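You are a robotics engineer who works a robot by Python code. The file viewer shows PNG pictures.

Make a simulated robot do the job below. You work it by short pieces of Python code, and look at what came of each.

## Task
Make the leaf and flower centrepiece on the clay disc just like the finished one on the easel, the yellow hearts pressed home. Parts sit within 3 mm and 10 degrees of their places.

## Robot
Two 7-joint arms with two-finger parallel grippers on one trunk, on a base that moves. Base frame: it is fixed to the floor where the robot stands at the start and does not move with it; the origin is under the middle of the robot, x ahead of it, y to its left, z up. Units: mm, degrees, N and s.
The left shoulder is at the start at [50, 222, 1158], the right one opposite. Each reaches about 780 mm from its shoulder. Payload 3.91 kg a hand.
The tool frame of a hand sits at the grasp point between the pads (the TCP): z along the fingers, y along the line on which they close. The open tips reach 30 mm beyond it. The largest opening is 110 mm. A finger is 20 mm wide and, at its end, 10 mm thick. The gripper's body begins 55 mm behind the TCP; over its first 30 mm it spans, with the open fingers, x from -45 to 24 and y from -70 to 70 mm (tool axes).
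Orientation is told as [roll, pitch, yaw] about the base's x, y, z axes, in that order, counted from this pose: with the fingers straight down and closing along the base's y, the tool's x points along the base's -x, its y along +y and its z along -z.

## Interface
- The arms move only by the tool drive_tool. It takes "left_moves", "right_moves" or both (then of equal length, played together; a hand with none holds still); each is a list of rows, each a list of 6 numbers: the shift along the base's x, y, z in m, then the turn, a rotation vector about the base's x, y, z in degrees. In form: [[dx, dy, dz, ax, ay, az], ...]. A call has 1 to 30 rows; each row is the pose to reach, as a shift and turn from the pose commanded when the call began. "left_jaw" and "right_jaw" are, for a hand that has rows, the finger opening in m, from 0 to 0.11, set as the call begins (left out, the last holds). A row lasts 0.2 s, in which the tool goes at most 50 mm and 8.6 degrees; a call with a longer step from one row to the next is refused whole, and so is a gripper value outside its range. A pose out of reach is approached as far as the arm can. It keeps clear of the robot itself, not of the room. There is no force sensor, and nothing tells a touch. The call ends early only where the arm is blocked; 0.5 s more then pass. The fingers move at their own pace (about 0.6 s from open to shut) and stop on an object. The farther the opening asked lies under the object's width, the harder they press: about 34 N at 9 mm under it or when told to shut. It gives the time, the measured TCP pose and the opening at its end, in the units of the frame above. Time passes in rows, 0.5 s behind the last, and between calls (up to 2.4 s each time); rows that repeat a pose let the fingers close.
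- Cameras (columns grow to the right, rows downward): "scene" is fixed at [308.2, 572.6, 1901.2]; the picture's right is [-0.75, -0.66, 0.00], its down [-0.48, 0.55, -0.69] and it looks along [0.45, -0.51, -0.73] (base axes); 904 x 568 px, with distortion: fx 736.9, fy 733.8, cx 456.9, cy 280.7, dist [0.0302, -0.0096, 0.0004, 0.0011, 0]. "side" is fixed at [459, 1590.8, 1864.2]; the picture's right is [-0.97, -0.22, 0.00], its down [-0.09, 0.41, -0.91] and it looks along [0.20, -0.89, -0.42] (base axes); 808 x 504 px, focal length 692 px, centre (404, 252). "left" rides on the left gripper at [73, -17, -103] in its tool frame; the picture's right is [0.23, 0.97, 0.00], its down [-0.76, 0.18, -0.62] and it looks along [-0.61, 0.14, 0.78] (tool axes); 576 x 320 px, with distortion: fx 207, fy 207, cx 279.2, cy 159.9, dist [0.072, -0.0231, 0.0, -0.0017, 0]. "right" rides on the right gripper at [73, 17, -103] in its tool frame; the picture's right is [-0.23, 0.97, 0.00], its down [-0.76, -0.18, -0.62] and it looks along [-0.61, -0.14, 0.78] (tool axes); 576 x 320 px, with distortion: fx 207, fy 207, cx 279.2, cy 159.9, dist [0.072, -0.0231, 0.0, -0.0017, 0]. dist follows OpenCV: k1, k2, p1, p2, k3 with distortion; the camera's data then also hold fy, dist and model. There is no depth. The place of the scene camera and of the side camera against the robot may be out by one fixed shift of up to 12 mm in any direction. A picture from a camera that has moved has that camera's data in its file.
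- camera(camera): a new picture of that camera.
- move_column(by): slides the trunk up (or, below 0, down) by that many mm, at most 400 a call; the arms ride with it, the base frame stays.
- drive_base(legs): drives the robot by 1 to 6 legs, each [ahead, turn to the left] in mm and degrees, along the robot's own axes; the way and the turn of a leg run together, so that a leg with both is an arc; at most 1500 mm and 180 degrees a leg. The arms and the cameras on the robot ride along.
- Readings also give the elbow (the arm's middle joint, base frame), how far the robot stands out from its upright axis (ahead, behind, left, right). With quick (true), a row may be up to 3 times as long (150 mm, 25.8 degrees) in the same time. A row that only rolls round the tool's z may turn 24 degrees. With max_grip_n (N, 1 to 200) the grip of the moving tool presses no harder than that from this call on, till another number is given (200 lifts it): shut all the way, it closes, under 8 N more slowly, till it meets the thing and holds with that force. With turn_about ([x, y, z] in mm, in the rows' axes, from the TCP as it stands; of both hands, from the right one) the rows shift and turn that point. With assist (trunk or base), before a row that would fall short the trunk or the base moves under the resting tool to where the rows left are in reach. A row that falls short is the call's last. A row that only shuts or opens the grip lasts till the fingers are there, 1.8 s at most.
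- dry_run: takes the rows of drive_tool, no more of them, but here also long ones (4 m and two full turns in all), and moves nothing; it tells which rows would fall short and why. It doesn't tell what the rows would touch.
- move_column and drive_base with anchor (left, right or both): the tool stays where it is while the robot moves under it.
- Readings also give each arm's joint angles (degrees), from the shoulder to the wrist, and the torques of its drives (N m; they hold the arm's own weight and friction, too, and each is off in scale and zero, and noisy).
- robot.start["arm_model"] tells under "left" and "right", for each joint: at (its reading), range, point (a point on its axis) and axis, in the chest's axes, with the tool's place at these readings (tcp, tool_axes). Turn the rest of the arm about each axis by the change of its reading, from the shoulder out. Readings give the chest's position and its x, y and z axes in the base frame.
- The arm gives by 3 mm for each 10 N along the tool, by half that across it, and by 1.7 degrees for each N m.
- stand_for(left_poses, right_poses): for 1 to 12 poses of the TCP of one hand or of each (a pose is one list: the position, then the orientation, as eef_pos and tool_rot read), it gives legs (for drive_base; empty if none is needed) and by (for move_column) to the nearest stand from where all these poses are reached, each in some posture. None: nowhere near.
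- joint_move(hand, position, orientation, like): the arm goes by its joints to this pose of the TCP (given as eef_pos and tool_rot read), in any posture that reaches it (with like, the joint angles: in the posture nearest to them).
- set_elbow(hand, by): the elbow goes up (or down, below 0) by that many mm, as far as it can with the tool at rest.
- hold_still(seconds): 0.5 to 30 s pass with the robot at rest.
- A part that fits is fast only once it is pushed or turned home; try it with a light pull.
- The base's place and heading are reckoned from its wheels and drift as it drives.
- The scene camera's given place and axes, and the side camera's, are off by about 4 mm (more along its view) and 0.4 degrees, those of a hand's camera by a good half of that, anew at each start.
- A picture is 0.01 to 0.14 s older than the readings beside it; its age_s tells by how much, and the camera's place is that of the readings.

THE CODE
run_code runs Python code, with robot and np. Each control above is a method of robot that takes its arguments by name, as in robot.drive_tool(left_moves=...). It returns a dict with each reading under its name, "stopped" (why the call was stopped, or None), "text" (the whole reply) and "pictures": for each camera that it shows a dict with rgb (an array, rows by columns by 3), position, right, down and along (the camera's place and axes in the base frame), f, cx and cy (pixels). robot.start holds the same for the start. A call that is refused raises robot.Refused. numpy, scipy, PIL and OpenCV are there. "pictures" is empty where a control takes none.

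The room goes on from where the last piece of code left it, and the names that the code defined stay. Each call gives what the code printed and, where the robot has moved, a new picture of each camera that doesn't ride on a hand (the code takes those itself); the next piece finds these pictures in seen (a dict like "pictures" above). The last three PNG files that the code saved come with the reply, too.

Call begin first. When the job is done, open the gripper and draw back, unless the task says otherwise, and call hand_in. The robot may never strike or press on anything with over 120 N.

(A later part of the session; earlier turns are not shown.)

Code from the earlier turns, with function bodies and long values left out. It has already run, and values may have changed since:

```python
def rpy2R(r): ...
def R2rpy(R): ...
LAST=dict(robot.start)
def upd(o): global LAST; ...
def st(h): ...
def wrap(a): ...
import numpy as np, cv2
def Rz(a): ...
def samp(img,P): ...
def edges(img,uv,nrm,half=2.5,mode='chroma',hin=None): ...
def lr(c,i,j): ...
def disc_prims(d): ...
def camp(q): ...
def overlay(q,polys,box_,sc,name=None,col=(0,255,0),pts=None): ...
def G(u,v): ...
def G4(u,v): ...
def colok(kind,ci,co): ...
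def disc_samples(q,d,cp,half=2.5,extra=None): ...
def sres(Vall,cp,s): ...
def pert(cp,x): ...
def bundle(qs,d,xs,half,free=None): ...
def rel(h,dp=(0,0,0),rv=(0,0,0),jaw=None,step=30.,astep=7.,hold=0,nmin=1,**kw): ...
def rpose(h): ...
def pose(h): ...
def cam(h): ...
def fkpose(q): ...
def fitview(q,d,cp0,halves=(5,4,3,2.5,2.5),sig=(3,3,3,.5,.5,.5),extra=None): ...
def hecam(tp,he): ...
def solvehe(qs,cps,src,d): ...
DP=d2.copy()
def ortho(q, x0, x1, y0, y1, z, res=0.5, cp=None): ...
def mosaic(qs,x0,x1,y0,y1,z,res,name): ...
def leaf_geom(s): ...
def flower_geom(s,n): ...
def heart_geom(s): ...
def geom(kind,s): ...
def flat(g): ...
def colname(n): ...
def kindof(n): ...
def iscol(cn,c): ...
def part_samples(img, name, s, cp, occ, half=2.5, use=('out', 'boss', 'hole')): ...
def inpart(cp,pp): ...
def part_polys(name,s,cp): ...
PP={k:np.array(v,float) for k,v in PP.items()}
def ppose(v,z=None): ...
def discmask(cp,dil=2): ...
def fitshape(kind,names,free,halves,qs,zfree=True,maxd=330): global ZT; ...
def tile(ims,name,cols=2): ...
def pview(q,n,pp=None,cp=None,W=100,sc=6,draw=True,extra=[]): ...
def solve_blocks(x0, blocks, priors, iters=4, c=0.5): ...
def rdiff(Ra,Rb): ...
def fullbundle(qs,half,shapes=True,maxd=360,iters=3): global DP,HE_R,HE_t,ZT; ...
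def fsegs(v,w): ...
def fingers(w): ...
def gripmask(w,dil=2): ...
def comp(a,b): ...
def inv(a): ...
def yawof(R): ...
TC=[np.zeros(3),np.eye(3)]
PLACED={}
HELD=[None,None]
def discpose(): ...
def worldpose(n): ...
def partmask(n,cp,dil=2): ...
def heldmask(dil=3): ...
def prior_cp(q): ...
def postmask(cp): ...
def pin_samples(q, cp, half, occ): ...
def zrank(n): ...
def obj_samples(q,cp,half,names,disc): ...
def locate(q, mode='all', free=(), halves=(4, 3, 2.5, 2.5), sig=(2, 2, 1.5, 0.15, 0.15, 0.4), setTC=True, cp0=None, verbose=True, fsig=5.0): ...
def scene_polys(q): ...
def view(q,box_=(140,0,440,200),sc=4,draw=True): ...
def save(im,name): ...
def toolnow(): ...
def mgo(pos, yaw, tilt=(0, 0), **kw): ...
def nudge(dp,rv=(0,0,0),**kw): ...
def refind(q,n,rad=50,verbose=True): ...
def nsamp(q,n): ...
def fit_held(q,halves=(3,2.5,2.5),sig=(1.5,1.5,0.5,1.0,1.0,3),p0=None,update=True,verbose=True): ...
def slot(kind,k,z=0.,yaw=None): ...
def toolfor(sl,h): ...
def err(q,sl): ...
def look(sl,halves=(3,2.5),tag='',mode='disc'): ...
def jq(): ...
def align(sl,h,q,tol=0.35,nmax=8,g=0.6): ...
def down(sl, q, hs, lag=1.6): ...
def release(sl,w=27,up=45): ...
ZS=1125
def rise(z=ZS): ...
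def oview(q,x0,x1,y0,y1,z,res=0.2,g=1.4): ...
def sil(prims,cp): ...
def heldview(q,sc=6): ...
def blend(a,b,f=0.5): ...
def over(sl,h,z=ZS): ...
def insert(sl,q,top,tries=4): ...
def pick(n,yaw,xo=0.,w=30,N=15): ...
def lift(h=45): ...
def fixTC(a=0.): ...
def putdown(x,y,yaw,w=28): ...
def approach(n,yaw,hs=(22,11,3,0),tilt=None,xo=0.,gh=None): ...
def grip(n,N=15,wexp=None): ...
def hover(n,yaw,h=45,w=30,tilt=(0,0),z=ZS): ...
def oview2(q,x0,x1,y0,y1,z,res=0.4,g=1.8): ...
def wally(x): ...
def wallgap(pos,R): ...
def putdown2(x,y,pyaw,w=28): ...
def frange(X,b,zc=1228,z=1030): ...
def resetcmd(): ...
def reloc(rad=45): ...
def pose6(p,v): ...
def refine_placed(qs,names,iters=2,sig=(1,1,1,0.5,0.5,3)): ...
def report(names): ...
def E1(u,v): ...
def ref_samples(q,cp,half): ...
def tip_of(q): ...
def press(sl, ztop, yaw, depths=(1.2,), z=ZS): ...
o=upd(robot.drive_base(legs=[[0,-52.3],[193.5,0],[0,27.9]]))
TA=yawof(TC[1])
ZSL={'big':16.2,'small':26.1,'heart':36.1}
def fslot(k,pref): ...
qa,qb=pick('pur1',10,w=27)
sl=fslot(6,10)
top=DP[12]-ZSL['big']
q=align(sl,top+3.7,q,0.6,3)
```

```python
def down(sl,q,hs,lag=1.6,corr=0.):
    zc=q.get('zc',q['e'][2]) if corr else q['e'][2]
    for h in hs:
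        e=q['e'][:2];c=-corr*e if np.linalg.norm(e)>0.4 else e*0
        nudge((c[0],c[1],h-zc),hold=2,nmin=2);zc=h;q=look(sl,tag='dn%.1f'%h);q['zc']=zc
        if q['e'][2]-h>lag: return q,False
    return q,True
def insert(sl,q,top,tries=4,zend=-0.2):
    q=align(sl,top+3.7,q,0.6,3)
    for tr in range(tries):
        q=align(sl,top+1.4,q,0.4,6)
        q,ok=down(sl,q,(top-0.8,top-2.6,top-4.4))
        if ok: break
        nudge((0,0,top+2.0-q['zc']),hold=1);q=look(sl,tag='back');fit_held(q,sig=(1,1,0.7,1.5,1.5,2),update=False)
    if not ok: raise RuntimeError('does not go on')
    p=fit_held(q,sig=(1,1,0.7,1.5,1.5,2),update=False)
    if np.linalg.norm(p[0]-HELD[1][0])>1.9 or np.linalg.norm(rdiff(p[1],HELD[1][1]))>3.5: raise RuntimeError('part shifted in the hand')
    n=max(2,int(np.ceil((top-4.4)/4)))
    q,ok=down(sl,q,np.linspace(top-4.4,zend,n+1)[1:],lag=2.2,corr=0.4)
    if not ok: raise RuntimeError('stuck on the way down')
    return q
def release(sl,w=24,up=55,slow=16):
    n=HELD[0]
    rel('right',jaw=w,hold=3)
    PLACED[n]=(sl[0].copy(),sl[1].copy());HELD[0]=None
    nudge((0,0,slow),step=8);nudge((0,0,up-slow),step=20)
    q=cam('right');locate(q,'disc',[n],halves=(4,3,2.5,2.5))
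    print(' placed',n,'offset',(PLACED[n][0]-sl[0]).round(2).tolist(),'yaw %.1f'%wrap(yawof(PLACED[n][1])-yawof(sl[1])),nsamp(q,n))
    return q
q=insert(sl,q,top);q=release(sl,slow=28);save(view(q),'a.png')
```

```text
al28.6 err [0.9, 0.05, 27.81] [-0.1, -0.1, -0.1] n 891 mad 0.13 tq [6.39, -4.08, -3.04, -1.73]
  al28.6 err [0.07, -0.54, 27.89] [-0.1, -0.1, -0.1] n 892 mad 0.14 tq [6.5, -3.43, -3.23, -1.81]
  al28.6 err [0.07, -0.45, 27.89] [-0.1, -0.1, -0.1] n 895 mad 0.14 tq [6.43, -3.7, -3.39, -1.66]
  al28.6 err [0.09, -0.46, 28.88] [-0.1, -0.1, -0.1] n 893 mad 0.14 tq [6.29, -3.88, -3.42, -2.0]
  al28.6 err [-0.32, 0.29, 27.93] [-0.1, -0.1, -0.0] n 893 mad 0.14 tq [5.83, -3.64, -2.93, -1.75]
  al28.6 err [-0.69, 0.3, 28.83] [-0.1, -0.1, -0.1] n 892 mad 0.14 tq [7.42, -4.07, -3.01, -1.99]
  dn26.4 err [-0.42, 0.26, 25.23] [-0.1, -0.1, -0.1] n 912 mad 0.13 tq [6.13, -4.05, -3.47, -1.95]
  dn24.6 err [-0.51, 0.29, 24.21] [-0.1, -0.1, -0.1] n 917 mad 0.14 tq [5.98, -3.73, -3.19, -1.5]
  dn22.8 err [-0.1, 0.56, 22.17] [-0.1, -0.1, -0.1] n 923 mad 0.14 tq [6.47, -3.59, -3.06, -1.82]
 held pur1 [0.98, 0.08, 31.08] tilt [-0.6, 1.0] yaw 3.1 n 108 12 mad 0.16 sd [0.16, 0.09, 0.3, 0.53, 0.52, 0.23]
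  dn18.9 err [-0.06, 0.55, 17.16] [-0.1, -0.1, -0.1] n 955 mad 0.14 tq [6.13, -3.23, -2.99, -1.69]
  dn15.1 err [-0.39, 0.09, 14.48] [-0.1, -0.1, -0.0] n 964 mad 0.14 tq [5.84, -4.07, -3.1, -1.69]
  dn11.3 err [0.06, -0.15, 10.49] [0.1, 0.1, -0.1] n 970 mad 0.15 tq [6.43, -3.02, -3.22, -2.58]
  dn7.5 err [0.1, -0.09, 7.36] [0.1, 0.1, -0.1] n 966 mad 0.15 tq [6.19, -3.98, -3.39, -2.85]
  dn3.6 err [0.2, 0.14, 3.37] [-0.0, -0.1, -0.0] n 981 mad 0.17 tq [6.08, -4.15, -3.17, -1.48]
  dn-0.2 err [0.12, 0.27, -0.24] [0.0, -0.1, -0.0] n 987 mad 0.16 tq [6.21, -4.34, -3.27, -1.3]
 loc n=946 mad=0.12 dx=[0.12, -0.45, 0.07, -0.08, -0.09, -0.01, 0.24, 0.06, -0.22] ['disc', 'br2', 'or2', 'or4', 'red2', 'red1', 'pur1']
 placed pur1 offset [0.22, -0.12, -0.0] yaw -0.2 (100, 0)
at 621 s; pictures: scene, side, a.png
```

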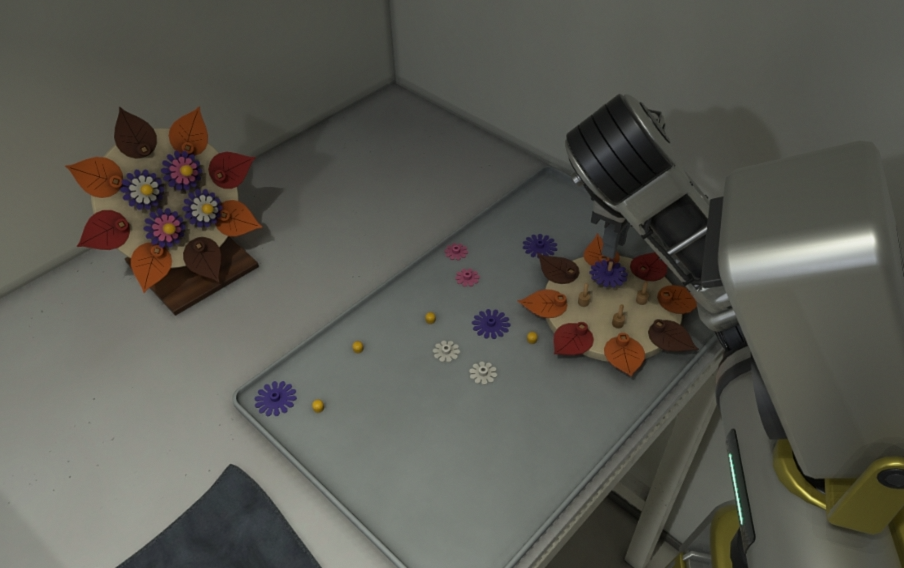

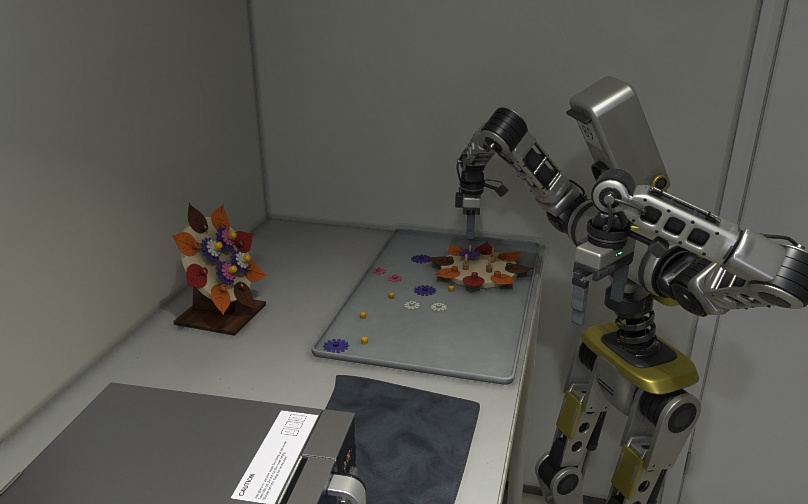

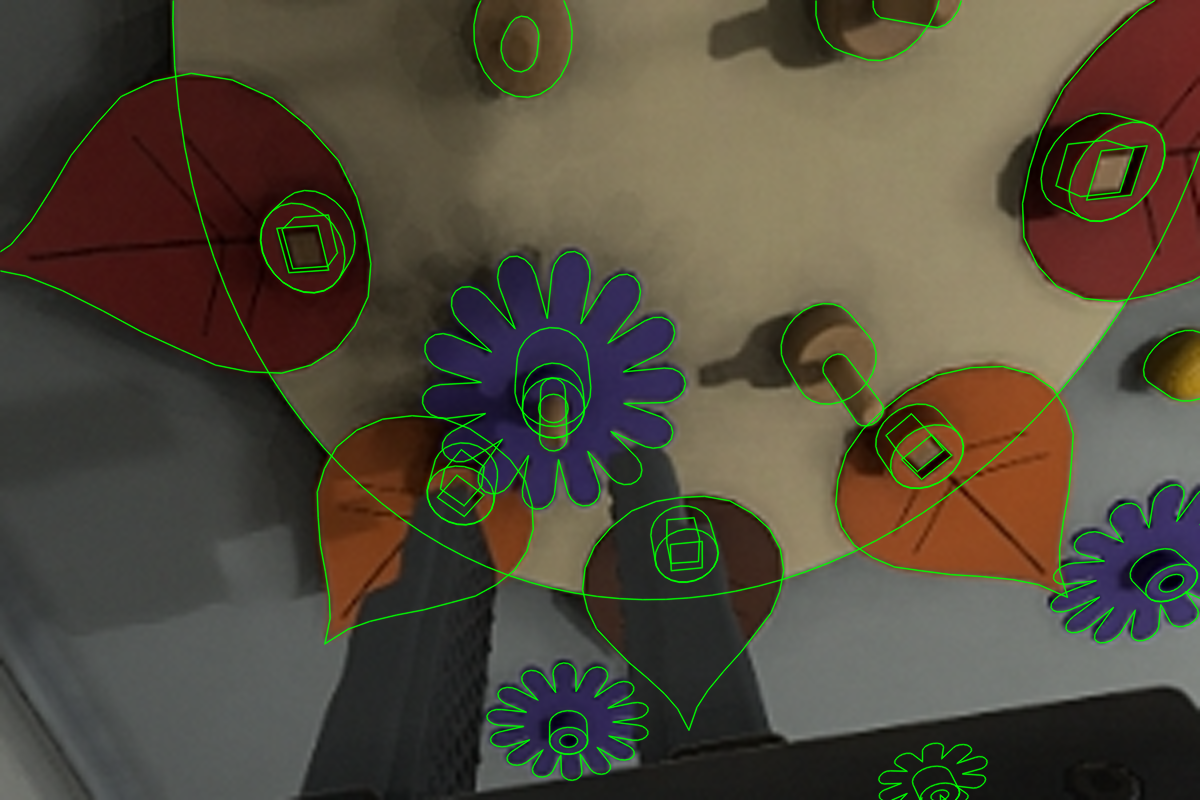

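```python
rise();mgo((760,-40,1190),60);st('right')
x0,y0,h0=LAST['robot x, y, heading'];xb,yb=x0-150*np.cos(np.radians(h0)),y0-150*np.sin(np.radians(h0))
a=np.degrees(np.arctan2(192-yb,230-xb));dist=np.hypot(230-xb,192-yb)
o=upd(robot.drive_base(legs=[[-150,0],[0,float(a-h0)],[float(dist),0],[0,float(40-a)]]));print(o['stopped'],LAST['robot x, y, heading']);resetcmd();st('right')
mgo((760,-110,1170),120,hold=2,jaw=110);st('right')
q=reloc();TA=yawof(TC[1]);save(view(q,(0,0,576,220),2.5),'a.png')
```

```text
right [760.7, -37.6, 1189.9] [-0.1, 0.4, 60.3] w 24.1 q [143.9, -19.8, 120.6, 108.5, 42.3, 72.4, 89.2] el [510.9, 93.1, 1452.8] t 623.4
None [229.6, 191.6, 40.4]
right [747.5, 119.1, 1189.5] [0.0, 0.3, 64.3] w 24.1 q [143.9, -19.8, 120.4, 108.6, 42.4, 72.5, 89.1] el [490.0, 233.5, 1453.2] t 629.0
right [758.6, -105.3, 1171.4] [-0.2, 0.1, 120.3] w 109.9 q [155.0, 13.4, 106.9, 100.8, 23.2, 61.0, 15.8] el [563.2, 70.0, 1483.9] t 631.2
 coarse (14983.0, np.float64(0.0), 1.5, -3.0) 15763
 loc n=984 mad=0.12 dx=[-0.45, -0.23, 0.42, 0.06, -0.09, 0.04] ['disc', 'br2', 'or3', 'or4', 'red2', 'pur1', 'pur3', 'pink1', 'pink2', 'y3']
 loc n=985 mad=0.12 dx=[-0.15, -0.08, -0.03, 0.05, -0.09, 0.02] ['disc', 'br2', 'or3', 'or4', 'red2', 'pur1', 'pur3', 'pink1', 'pink2', 'y3']
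 loc n=985 mad=0.12 dx=[-0.15, -0.09, -0.04, 0.05, -0.09, 0.01] ['disc', 'br2', 'or3', 'or4', 'red2', 'pur1', 'pur3', 'pink1', 'pink2', 'y3']
 TC [-1.6  3.  -0.6] -0.1585345165394273
at 631 s; pictures: scene, side, a.png
```

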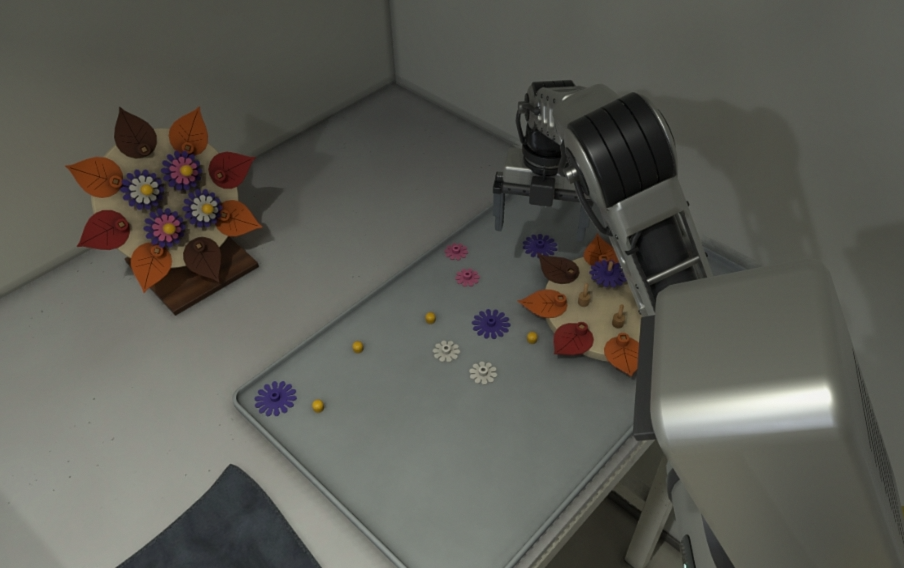

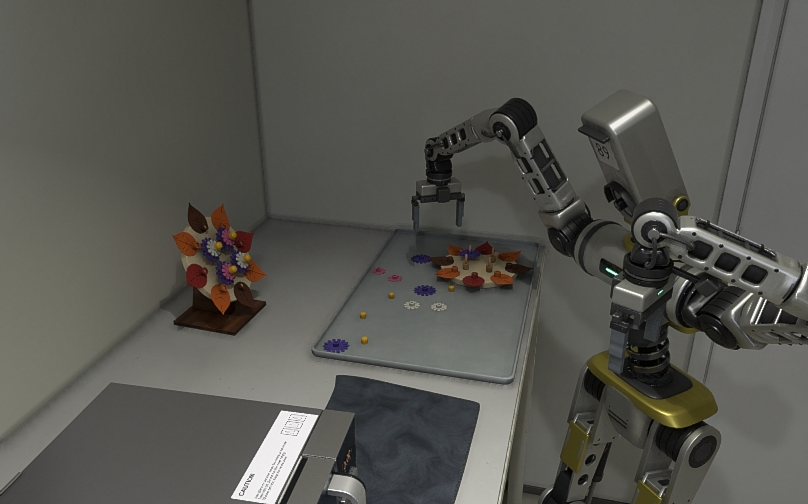

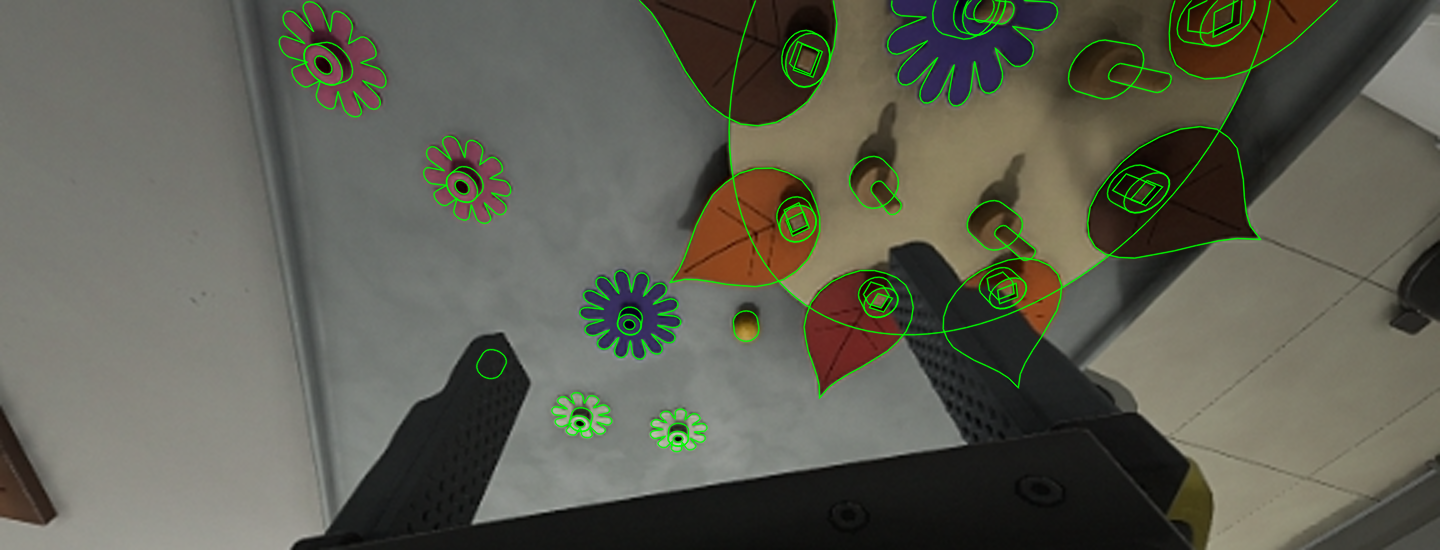

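```python
def flower(n,pyaw,k,pref,w=27):
    qa,qb=pick(n,pyaw,w=w);im=heldview(qb,4.6);fixTC(TA)
    sl=fslot(k,pref);top=DP[12]-ZSL[kindof(n)];q=over(sl,top+14);q=insert(sl,q,top);q=release(sl,slow=top+2)
    return q
q1=flower('pur2',120,4,205);im1=view(q1,sc=3)
q2=flower('pur3',90,2,133);tile([im1,view(q2,sc=3)],'a.png')
```

```text
right [823.7, -208.3, 1069.3] [0.2, -0.2, 120.3] w 38.5 q [145.3, 42.2, 110.4, 74.6, 23.4, 58.3, 13.0] el [643.9, -28.0, 1392.0] t 634.9
 loc n=843 mad=0.17 dx=[1.09, -1.06, 0.15, 0.04, -0.12, -0.08, -0.49, 0.01, -0.04] ['disc', 'br2', 'or2', 'or3', 'red1', 'pur1', 'pur2', 'pink2']
  pur2 [ 821.5 -209.    -2.6] (145, 33)
 h 22 part in tool [-0.78, -0.22, 54.13] tips over tray 25.6 n 720 (127, 35) mad 0.20 dx [-0.3, -0.1, 0.2, -0.1, -0.2, -0.0, 0.0, 0.0, -0.0]
 h 11 part in tool [0.64, 0.98, 41.82] tips over tray 13.3 n 620 (132, 37) mad 0.20 dx [0.1, 0.5, 0.3, 0.0, -0.2, -0.0, 0.0, 0.0, 0.0]
 h 3 part in tool [0.45, 0.17, 34.95] tips over tray 6.5 n 580 (131, 38) mad 0.20 dx [-0.3, -0.6, 0.1, -0.1, -0.2, 0.0, -0.1, 0.0, 0.0]
 h 0 part in tool [0.58, 0.11, 31.8] tips over tray 3.3 n 561 (137, 38) mad 0.20 dx [-0.6, 0.4, 0.1, -0.1, -0.2, 0.0, -0.0, -0.0, 0.0]
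 width 13.3
 in tool [0.35, 0.18, 31.78] yaw -122.1 (115, 21) [-0.2, -0.4, -0.1, -0.1, -0.2, -0.0, -0.2, 0.1, -0.0]
 held pur2 [0.93, 0.36, 30.68] tilt [-0.1, 0.3] yaw -122.1 n 128 28 mad 0.12 sd [0.15, 0.08, 0.27, 0.46, 0.48, 0.22]
right [615.0, -197.9, 1126.1] [0.2, 0.0, -149.0] w 13.3 q [158.3, 19.1, 81.8, 118.2, 31.9, 50.7, -110.6] el [559.4, 29.3, 1486.0] t 647.4
   err [-0.4, -0.88, 60.61] [0.2, 0.1, 0.2] n 771 mad 0.12 tq [1.01, -7.2, -2.42, -2.65]
   err [0.76, -0.62, 41.19] [-0.1, -0.0, -0.2] n 817 mad 0.13 tq [1.56, -7.7, -2.74, -2.83]
  al30.9 err [-0.43, 0.29, 31.35] [-0.1, 0.0, -0.2] n 863 mad 0.14 tq [2.47, -7.17, -2.3, -1.98]
  al28.6 err [-0.39, 0.33, 29.02] [-0.1, -0.0, -0.2] n 868 mad 0.13 tq [2.24, -8.33, -2.67, -2.22]
  al28.6 err [0.42, 1.03, 29.01] [-0.1, -0.0, -0.2] n 875 mad 0.13 tq [1.78, -7.88, -2.9, -1.83]
  al28.6 err [-0.42, 0.25, 28.03] [-0.1, -0.0, -0.2] n 879 mad 0.13 tq [1.73, -7.24, -2.85, -2.45]
  al28.6 err [0.4, 0.25, 28.52] [-0.1, 0.0, -0.2] n 873 mad 0.12 tq [2.45, -7.49, -3.01, -1.95]
  al28.6 err [0.21, 0.27, 28.43] [-0.1, -0.0, -0.2] n 877 mad 0.13 tq [2.12, -7.72, -2.63, -2.45]
  dn26.4 err [0.29, 0.2, 26.9] [-0.1, 0.0, -0.2] n 884 mad 0.13 tq [2.47, -7.06, -3.0, -2.13]
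  dn24.6 err [0.34, 0.26, 24.81] [-0.1, -0.0, -0.2] n 893 mad 0.13 tq [2.24, -7.78, -2.83, -2.19]
  dn22.8 err [-0.32, 0.22, 22.18] [-0.1, -0.0, -0.2] n 899 mad 0.14 tq [1.48, -7.38, -2.82, -2.26]
 held pur2 [0.6, 0.23, 31.38] tilt [-0.3, 0.0] yaw -121.8 n 125 25 mad 0.22 sd [0.16, 0.09, 0.29, 0.5, 0.5, 0.24]
  dn18.9 err [-0.31, 0.22, 18.59] [-0.1, 0.0, -0.2] n 926 mad 0.13 tq [1.76, -8.03, -2.66, -1.93]
  dn15.1 err [-0.29, -0.16, 15.01] [-0.0, -0.1, -0.2] n 938 mad 0.14 tq [1.62, -7.66, -3.38, -1.44]
  dn11.3 err [-0.25, -0.2, 11.62] [-0.1, 0.0, -0.2] n 952 mad 0.14 tq [1.83, -7.2, -2.48, -2.1]
  dn7.5 err [-0.28, -0.03, 6.84] [-0.1, 0.0, -0.2] n 979 mad 0.15 tq [1.69, -8.42, -2.94, -1.82]
  dn3.6 err [-0.19, -0.15, 4.2] [-0.1, 0.0, -0.2] n 989 mad 0.14 tq [1.82, -8.46, -2.8, -1.82]
  dn-0.2 err [-0.24, -0.11, 0.62] [-0.1, 0.0, -0.2] n 1010 mad 0.15 tq [2.02, -8.37, -2.54, -2.27]
 loc n=939 mad=0.11 dx=[-0.52, 0.26, -0.97, 0.1, 0.08, -0.05, -0.12, -0.27, -0.17] ['disc', 'or2', 'or3', 'br1', 'red2', 'red1', 'or1', 'pur1', 'pur2']
 placed pur2 offset [-0.27, -0.11, -0.0] yaw -0.2 (100, 0)
right [773.5, -18.6, 1071.6] [0.1, 0.1, 90.3] w 27.2 q [106.6, -1.9, 96.5, 109.5, 75.9, 79.1, 24.7] el [636.8, 232.7, 1311.3] t 670.0
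 loc n=812 mad=0.11 dx=[0.08, -0.08, 0.76, -0.04, -0.11, 0.02, -0.18, -0.29, 0.05] ['or4', 'red2', 'pur3', 'pink1', 'pink2', 'wh1', 'wh2', 'y3']
  pur3 [772.8 -17.4  10.8] (126, 32)
 h 22 part in tool [-0.5, 0.81, 54.45] tips over tray 25.9 n 818 (133, 35) mad 0.14 dx [-1.5, -1.1, 0.5, -0.1, -0.1, 0.0, 0.0, 0.0, 0.1]
 h 11 part in tool [0.85, 0.51, 42.55] tips over tray 14.0 n 773 (133, 37) mad 0.16 dx [0.4, 0.6, 0.1, -0.1, -0.2, 0.1, -0.1, -0.0, 0.0]
 h 3 part in tool [1.11, 0.4, 35.11] tips over tray 6.6 n 752 (130, 38) mad 0.17 dx [-0.7, 0.2, 0.1, -0.1, -0.1, -0.0, 0.0, 0.0, -0.1]
 h 0 part in tool [1.18, 1.5, 31.26] tips over tray 2.8 n 754 (134, 39) mad 0.18 dx [0.1, -0.3, 0.3, -0.1, -0.2, -0.0, -0.0, -0.0, -0.1]
 width 13.2
 in tool [0.8, 0.22, 31.21] yaw -79.5 (118, 22) [-0.3, 0.8, -0.3, -0.1, -0.1, 0.1, 1.1, -0.1, -0.1]
 held pur3 [1.22, 0.34, 30.47] tilt [0.1, 0.2] yaw -79.4 n 123 26 mad 0.10 sd [0.15, 0.08, 0.28, 0.48, 0.53, 0.21]
right [615.2, -130.8, 1125.0] [0.2, -0.2, 142.4] w 13.2 q [131.6, 10.3, 80.8, 128.8, 55.7, 66.0, -57.0] el [622.0, 137.5, 1421.4] t 681.8
   err [-0.48, 1.7, 61.77] [-0.1, 0.1, 0.1] n 808 mad 0.11 tq [4.36, -3.45, -3.07, -1.71]
   err [0.09, -1.03, 41.18] [-0.1, 0.1, -0.0] n 892 mad 0.13 tq [4.64, -4.54, -3.85, -1.57]
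  al30.9 err [1.01, -0.34, 29.98] [-0.1, 0.1, -0.0] n 976 mad 0.15 tq [4.42, -4.43, -4.35, -1.1]
  al30.9 err [0.3, 0.36, 31.04] [-0.1, 0.1, -0.0] n 946 mad 0.14 tq [4.73, -4.49, -3.62, -1.68]
  al28.6 err [-0.24, 1.08, 28.24] [-0.1, 0.0, -0.0] n 951 mad 0.14 tq [4.42, -3.74, -3.35, -1.54]
  al28.6 err [0.62, 0.1, 29.31] [-0.1, 0.1, -0.0] n 961 mad 0.14 tq [4.61, -4.01, -3.66, -1.6]
  al28.6 err [-0.3, -0.45, 28.17] [-0.1, 0.0, -0.0] n 968 mad 0.16 tq [4.76, -5.19, -3.75, -1.33]
  al28.6 err [-0.16, -0.51, 28.28] [-0.1, 0.1, -0.0] n 965 mad 0.15 tq [5.0, -4.97, -3.6, -1.35]
  al28.6 err [-0.16, -0.53, 28.29] [-0.1, 0.1, -0.0] n 965 mad 0.15 tq [4.43, -4.22, -3.82, -1.63]
  al28.6 err [-0.81, 0.23, 29.32] [-0.1, 0.0, -0.0] n 954 mad 0.15 tq [4.81, -4.15, -3.88, -1.7]
  dn26.4 err [-0.13, -0.5, 25.49] [-0.1, 0.1, -0.0] n 983 mad 0.15 tq [4.3, -4.76, -3.82, -1.74]
  dn24.6 err [-0.16, -0.48, 24.57] [-0.1, 0.0, -0.0] n 992 mad 0.15 tq [4.39, -4.16, -3.48, -1.94]
  dn22.8 err [0.18, -0.07, 22.84] [-0.1, 0.0, -0.0] n 991 mad 0.16 tq [5.5, -4.82, -3.76, -1.04]
 held pur3 [0.78, 0.04, 30.94] tilt [0.8, 1.1] yaw -79.6 n 123 25 mad 0.14 sd [0.16, 0.09, 0.29, 0.55, 0.55, 0.23]
  dn18.9 err [0.15, -0.0, 18.35] [-0.1, 0.1, -0.0] n 1022 mad 0.15 tq [4.8, -5.02, -3.8, -1.5]
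  dn15.1 err [0.26, 0.01, 14.92] [-0.1, 0.1, -0.1] n 1048 mad 0.16 tq [4.6, -4.31, -4.24, -1.16]
  dn11.3 err [-0.15, -0.48, 9.43] [-0.1, 0.1, -0.0] n 1083 mad 0.15 tq [4.58, -4.83, -3.74, -1.31]
  dn7.5 err [-0.22, -0.42, 6.87] [-0.1, 0.1, -0.0] n 1092 mad 0.17 tq [4.4, -4.84, -3.83, -1.08]
  dn3.6 err [-0.11, -0.43, 3.24] [-0.1, 0.0, -0.1] n 1111 mad 0.17 tq [5.04, -4.52, -4.01, -0.78]
  dn-0.2 err [0.02, 0.28, 0.07] [-0.2, 0.0, -0.0] n 1128 mad 0.17 tq [5.4, -3.76, -3.33, -0.88]
 loc n=996 mad=0.12 dx=[0.68, -0.04, 0.31, -0.01, 0.04, 0.02, -0.08, 0.25, -0.07] ['disc', 'or3', 'or4', 'br1', 'red2', 'or1', 'pur1', 'pur2', 'pur3']
 placed pur3 offset [0.11, 0.24, -0.0] yaw -0.1 (102, 0)
at 700 s; pictures: scene, side, a.png
```

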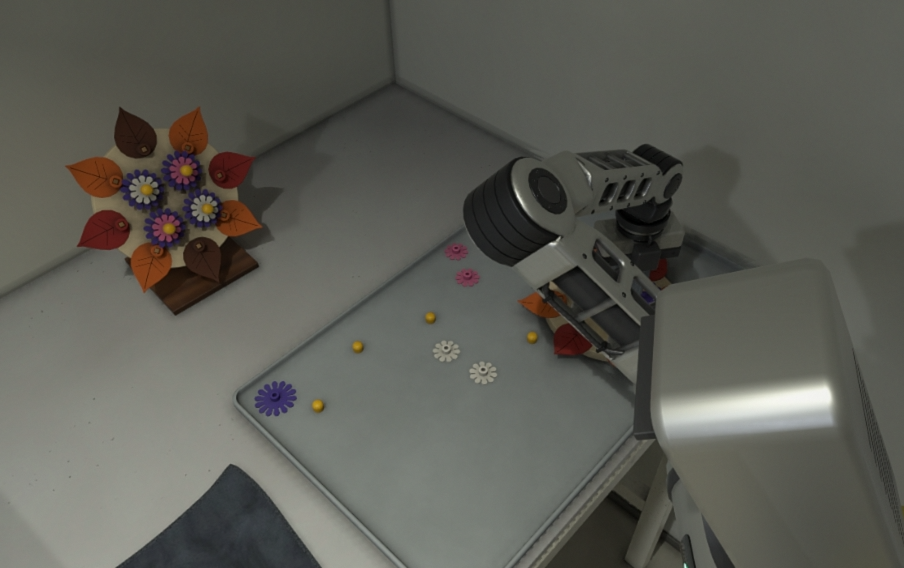

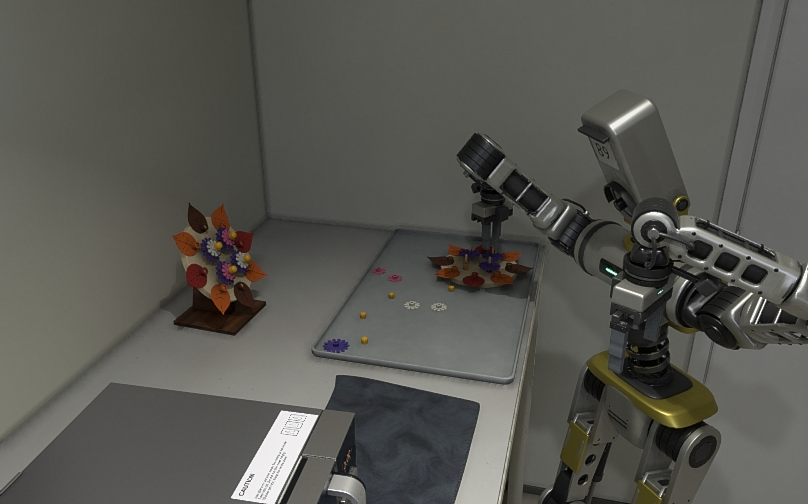

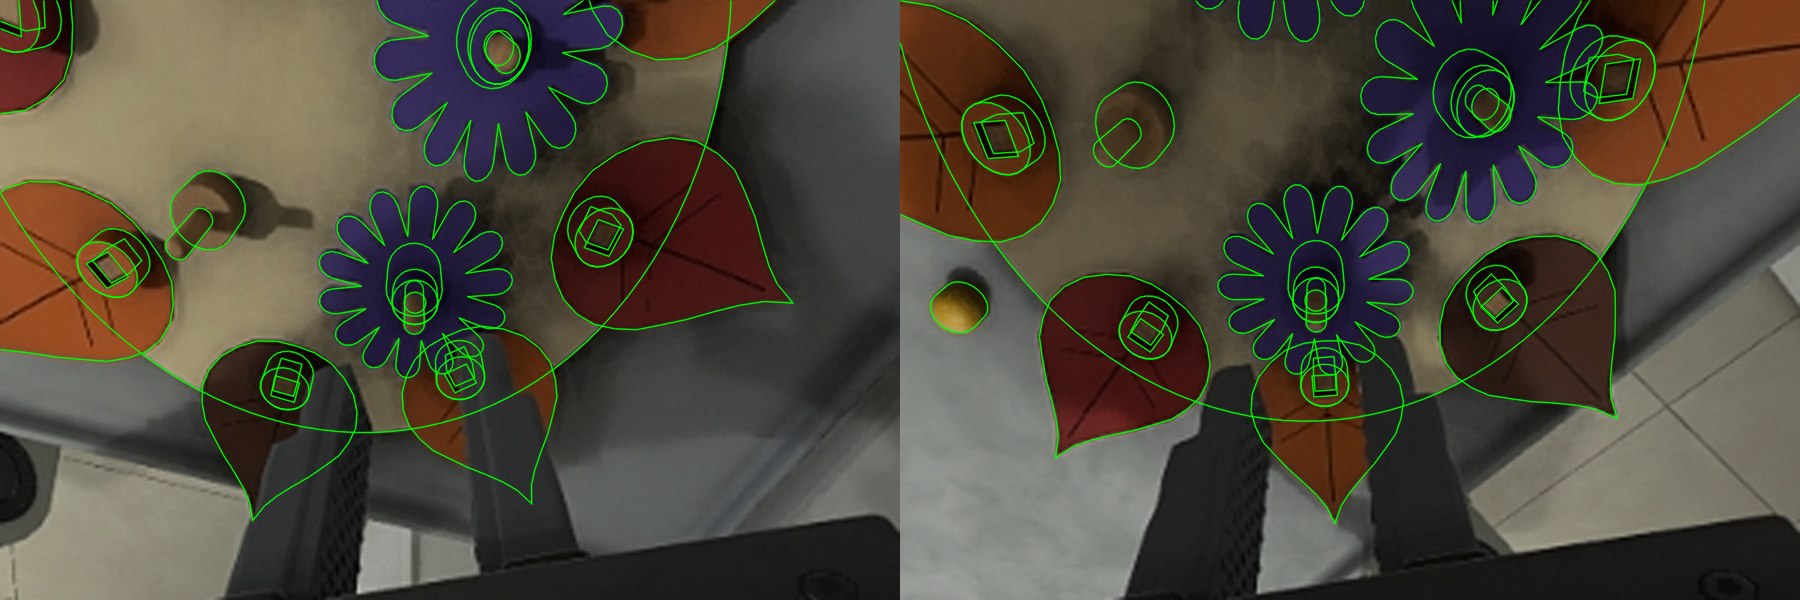

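```python
q=flower('pur4',110,0,55);save(view(q),'a.png')
```

```text
right [919.5, 297.8, 1069.9] [0.0, 0.0, 110.4] w 27.4 q [96.9, -4.7, 100.7, 40.0, 77.8, 88.8, 75.3] el [633.0, 247.5, 1261.5] t 705.8
 loc n=197 mad=0.07 dx=[0.28, -0.49, 0.35, 0.01, 0.0, 0.01, 0.29, 0.4, 0.4] ['pur4', 'y1']
  pur4 [919.3 296.4  -9.6] (127, 33)
 h 22 part in tool [0.52, 1.34, 53.14] tips over tray 24.6 n 209 (130, 35) mad 0.11 dx [-0.5, 0.7, -0.6, 0.0, 0.0, -0.0, -0.2, 0.0, -0.1]
 h 11 part in tool [-0.69, 0.32, 43.17] tips over tray 14.7 n 209 (126, 36) mad 0.10 dx [0.3, -0.7, -0.5, 0.0, -0.0, 0.0, -0.2, 0.1, 0.1]
 h 3 part in tool [0.01, -0.34, 33.92] tips over tray 5.4 n 216 (133, 38) mad 0.10 dx [0.2, -0.1, 0.3, 0.1, -0.0, 0.0, -0.1, 0.0, -0.1]
 h 0 part in tool [0.29, -0.29, 32.26] tips over tray 3.8 n 216 (132, 38) mad 0.11 dx [-0.6, 0.0, -0.6, 0.1, -0.0, 0.0, -0.1, 0.0, 0.0]
 width 13.1
 in tool [-0.19, 0.31, 32.0] yaw -119.8 (120, 23) [0.2, -0.2, 0.0, 0.1, -0.0, 0.0, -0.6, -0.3, 0.1]
 held pur4 [-0.12, 0.25, 32.04] tilt [-0.1, 0.5] yaw -120.0 n 125 25 mad 0.12 sd [0.16, 0.08, 0.28, 0.45, 0.49, 0.22]
right [682.4, -133.4, 1126.1] [0.0, -0.2, 54.5] w 13.1 q [116.3, 13.2, 81.7, 117.2, 66.4, 80.3, 35.6] el [662.3, 153.4, 1358.9] t 718.2
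   err [-0.25, 2.5, 60.85] [-0.1, -0.1, 0.3] n 830 mad 0.11 tq [5.7, -2.83, -4.92, -1.05]
   err [0.55, -0.14, 41.13] [0.3, 0.2, -0.2] n 915 mad 0.13 tq [5.88, -3.04, -4.45, -1.09]
  al30.9 err [0.15, -1.02, 30.9] [0.2, 0.2, -0.2] n 982 mad 0.15 tq [6.31, -2.58, -4.8, -0.53]
  al30.9 err [0.91, -0.46, 30.68] [0.3, 0.2, -0.2] n 967 mad 0.13 tq [6.21, -3.71, -5.22, -0.75]
  al30.9 err [-0.07, -0.22, 31.28] [0.3, 0.2, -0.2] n 974 mad 0.15 tq [6.53, -3.87, -4.59, -0.57]
  al28.6 err [0.04, -0.08, 28.69] [0.3, 0.2, -0.2] n 989 mad 0.14 tq [6.26, -2.81, -4.91, -1.34]
  dn26.4 err [0.06, -0.09, 27.14] [0.3, 0.2, -0.2] n 992 mad 0.14 tq [6.54, -2.89, -5.06, -1.07]
  dn24.6 err [-0.09, -0.25, 25.25] [0.2, 0.3, -0.2] n 1013 mad 0.14 tq [6.39, -3.19, -4.67, -1.02]
  dn22.8 err [-0.11, -0.25, 23.75] [0.3, 0.2, -0.2] n 1019 mad 0.15 tq [6.4, -2.84, -5.27, -1.22]
 held pur4 [-0.37, 0.22, 32.47] tilt [0.0, 0.1] yaw -120.2 n 128 27 mad 0.19 sd [0.17, 0.08, 0.29, 0.5, 0.51, 0.24]
  dn18.9 err [-0.28, -0.43, 19.09] [0.2, 0.2, -0.2] n 1061 mad 0.15 tq [6.81, -3.21, -4.83, -0.74]
  dn15.1 err [-0.2, -0.15, 15.55] [0.3, 0.2, -0.2] n 1081 mad 0.16 tq [6.29, -3.02, -5.34, -0.6]
  dn11.3 err [-0.12, -0.21, 12.0] [0.2, 0.2, -0.2] n 1097 mad 0.17 tq [6.87, -2.71, -4.72, -0.61]
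  dn7.5 err [-0.06, -0.33, 8.58] [0.2, 0.2, -0.2] n 1116 mad 0.16 tq [6.44, -3.02, -4.9, -0.81]
  dn3.6 err [-0.52, 0.05, 4.47] [0.2, 0.3, -0.1] n 1135 mad 0.17 tq [6.5, -2.93, -4.39, -0.92]
  dn-0.2 err [-0.38, 0.06, 0.78] [0.2, 0.2, -0.1] n 1142 mad 0.18 tq [6.21, -2.87, -4.25, 0.05]
 loc n=1019 mad=0.11 dx=[0.44, -0.05, -0.04, 0.08, -0.02, 0.11, -0.1, 0.29, -0.38] ['disc', 'br2', 'or2', 'or4', 'red2', 'or1', 'pur1', 'pur2', 'pur3', 'pur4']
 placed pur4 offset [0.13, 0.28, -0.0] yaw -0.4 (98, 0)
at 733 s; pictures: scene, side, a.png
```

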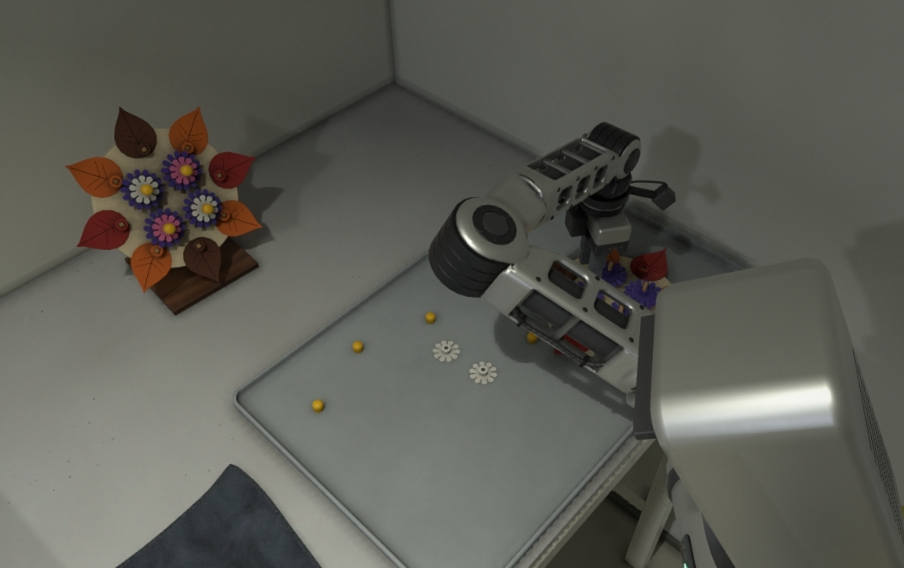

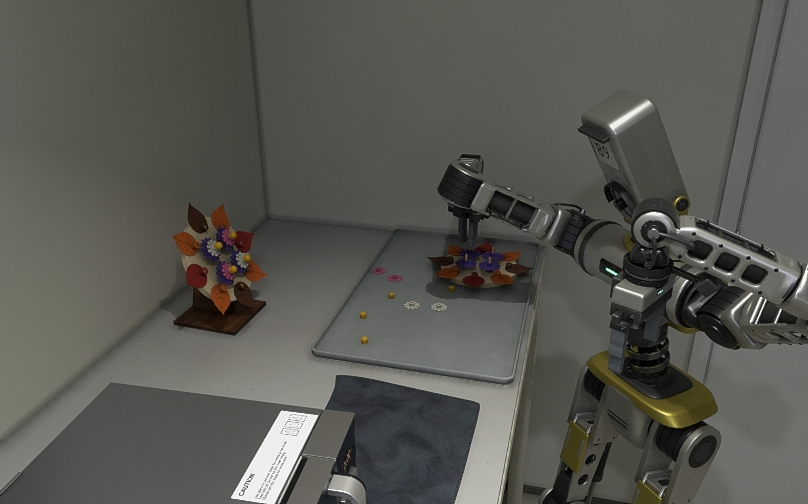

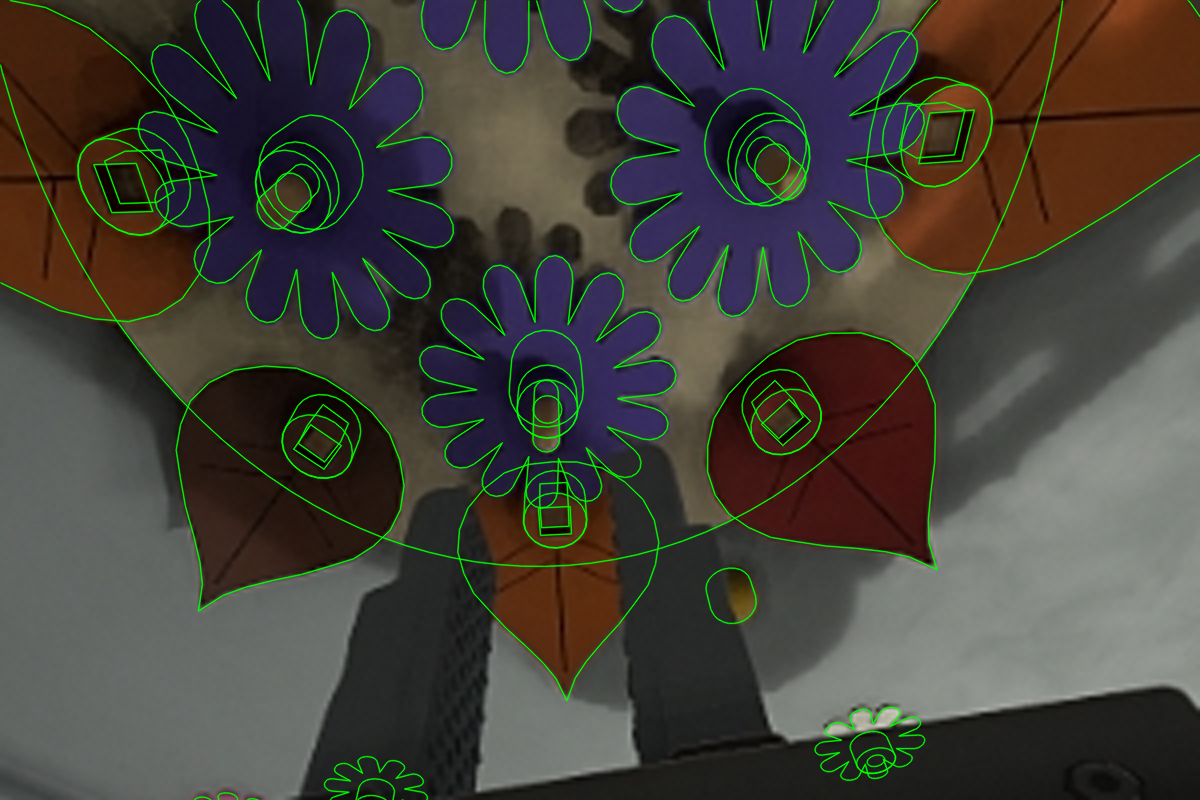

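```python
def survey(names,views=[((650,-170,1150),-15),((655,-165,1135),30),((650,-165,1160),75),((650,-165,1135),120),((645,-160,1135),170),((650,-165,1150),225)]):
    qs=[];rise(1135)
    if abs(wrap(LAST['right_tool_rot'][2]-views[-1][1]))<abs(wrap(LAST['right_tool_rot'][2]-views[0][1])): views=views[::-1]
    for pos,yaw in views:
        mgo(pos,yaw,hold=2,jaw=110);q=cam('right');locate(q,'disc',verbose=False);qs.append(q)
    refine_placed(qs,names,3);report(names);return qs
V3=survey(list(PLACED))
rel('right',jaw=27,hold=4)
q=flower('pink2',178,6,10,w=25);save(view(q),'a.png')
```

```text
mad 0.097 7164
br2 k 7 d(rad,tan,z) [-0.19, -0.18, 0.29] tilt 0.4 yaw 2.2
or2 k 6 d(rad,tan,z) [-0.44, 0.29, 1.17] tilt 2.5 yaw 0.1
or3 k 4 d(rad,tan,z) [-0.26, -0.17, 0.69] tilt 0.5 yaw 1.6
or4 k 0 d(rad,tan,z) [-0.22, 0.02, 0.59] tilt 0.3 yaw -0.1
br1 k 3 d(rad,tan,z) [-0.02, 0.49, 0.31] tilt 0.6 yaw -0.6
red2 k 1 d(rad,tan,z) [-0.21, 0.38, 0.68] tilt 0.1 yaw 0.1
red1 k 5 d(rad,tan,z) [-0.34, -0.29, 0.22] tilt 0.0 yaw -0.3
or1 k 2 d(rad,tan,z) [-0.25, -0.11, 0.69] tilt 0.3 yaw -0.6
pur1 k 6 d(rad,tan,z) [0.17, 0.22, 16.44] tilt 0.2 yaw -32.2
pur2 k 4 d(rad,tan,z) [0.29, 0.16, 16.41] tilt 0.1 yaw 44.8
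pur3 k 2 d(rad,tan,z) [0.12, -0.01, 16.48] tilt 0.4 yaw 19.2
pur4 k 0 d(rad,tan,z) [0.06, 0.13, 16.45] tilt 0.1 yaw -109.6
right [923.3, -101.4, 1071.1] [-0.1, 0.0, 178.2] w 25.3 q [113.0, 32.3, 109.8, 55.7, 55.0, 76.6, -38.3] el [697.4, 65.3, 1317.1] t 755.4
 loc n=162 mad=0.07 dx=[0.24, 0.25, 0.74, 0.02, 0.01, -0.17, -0.37, -0.39, -0.4] ['pink1', 'pink2', 'y4']
  pink2 [ 922.5 -103.5   -0.7] (94, 32)
 h 22 part in tool [0.74, 0.09, 54.54] tips over tray 26.0 n 138 (87, 34) mad 0.07 dx [-0.9, -0.7, -0.7, 0.0, 0.0, -0.1, 0.1, 0.1, 0.3]
 h 11 part in tool [1.31, -0.38, 42.08] tips over tray 13.6 n 105 (86, 36) mad 0.09 dx [-0.8, 0.1, -0.8, 0.0, 0.0, 0.1, -0.2, 0.0, 0.1]
 h 3 part in tool [0.92, 0.57, 34.85] tips over tray 6.3 n 98 (81, 37) mad 0.10 dx [-1.0, 0.2, -0.6, 0.0, 0.0, 0.1, -0.1, -0.0, -0.0]
 h 0 part in tool [0.44, -0.35, 31.01] tips over tray 2.5 n 79 (79, 38) mad 0.10 dx [-0.1, 0.1, -1.0, 0.0, -0.0, 0.0, 0.9, -0.3, -0.3]
 width 13.2
 in tool [0.45, 0.54, 30.23] yaw -178.0 (53, 15) [-0.0, 0.1, -1.7, -0.0, -0.0, -0.0, 0.2, -0.6, 0.7]
 held pink2 [0.65, 0.58, 29.9] tilt [0.8, 1.2] yaw -177.3 n 59 17 mad 0.20 sd [0.29, 0.15, 0.49, 1.06, 0.93, 0.63]
right [682.0, -199.0, 1127.4] [0.5, 0.1, 14.4] w 13.2 q [114.2, 27.2, 77.7, 106.4, 69.0, 85.2, 70.9] el [686.6, 87.0, 1336.9] t 770.2
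   err [1.49, -0.03, 53.62] [-0.0, -0.2, 0.0] n 1062 mad 0.10 tq [4.92, -3.13, -5.26, -1.23]
   err [-0.73, -0.92, 30.52] [-0.1, -0.2, 0.2] n 1178 mad 0.11 tq [5.59, -4.34, -5.64, -0.89]
  al21.0 err [0.57, 0.24, 21.09] [-0.0, -0.2, 0.2] n 1227 mad 0.12 tq [4.71, -4.53, -5.61, -0.62]
  al21.0 err [0.61, 0.3, 21.28] [-0.0, -0.2, 0.2] n 1231 mad 0.13 tq [5.17, -3.74, -5.44, -0.56]
  al21.0 err [-0.9, -0.03, 21.31] [-0.1, -0.2, 0.2] n 1226 mad 0.13 tq [4.99, -2.87, -5.12, -0.76]
  al18.7 err [-0.23, 0.12, 18.65] [-0.1, -0.2, 0.2] n 1235 mad 0.12 tq [5.12, -2.93, -5.41, -0.56]
  dn16.5 err [-0.44, 0.09, 16.44] [-0.0, -0.2, 0.2] n 1232 mad 0.13 tq [4.85, -3.35, -5.2, -1.06]
  dn14.7 err [-0.4, 0.17, 13.96] [-0.0, -0.2, 0.2] n 1240 mad 0.13 tq [5.54, -3.74, -5.28, -0.99]
  dn12.9 err [-0.42, 0.14, 12.93] [-0.0, -0.2, 0.2] n 1236 mad 0.13 tq [5.11, -3.37, -5.32, -0.52]
 held pink2 [0.72, 0.46, 29.77] tilt [0.1, 1.1] yaw -178.4 n 57 28 mad 0.18 sd [0.32, 0.17, 0.49, 1.11, 0.92, 0.72]
  dn9.6 err [-0.53, 0.13, 9.85] [-0.0, -0.2, 0.2] n 1242 mad 0.12 tq [5.73, -3.37, -5.57, -0.82]
  dn6.3 err [-0.43, 0.18, 6.19] [-0.0, -0.2, 0.2] n 1263 mad 0.14 tq [5.2, -3.59, -5.38, -0.45]
  dn3.1 err [-0.28, 0.16, 3.11] [-0.0, 0.0, 0.2] n 1270 mad 0.14 tq [5.0, -4.11, -5.02, -1.14]
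  dn-0.2 err [-0.31, 0.11, 0.97] [-0.0, 0.1, 0.2] n 1278 mad 0.15 tq [5.87, -3.76, -4.39, -1.37]
 loc n=1143 mad=0.11 dx=[0.17, -0.37, 0.4, 0.05, -0.14, 0.07, -0.38, 0.4, -0.24] ['disc', 'br2', 'or2', 'or4', 'red2', 'red1', 'pur1', 'pur2', 'pur3', 'pur4', 'pink2']
 placed pink2 offset [-0.0, 0.55, 0.0] yaw -0.2 (35, 0)
at 784 s; pictures: scene, side, a.png
```

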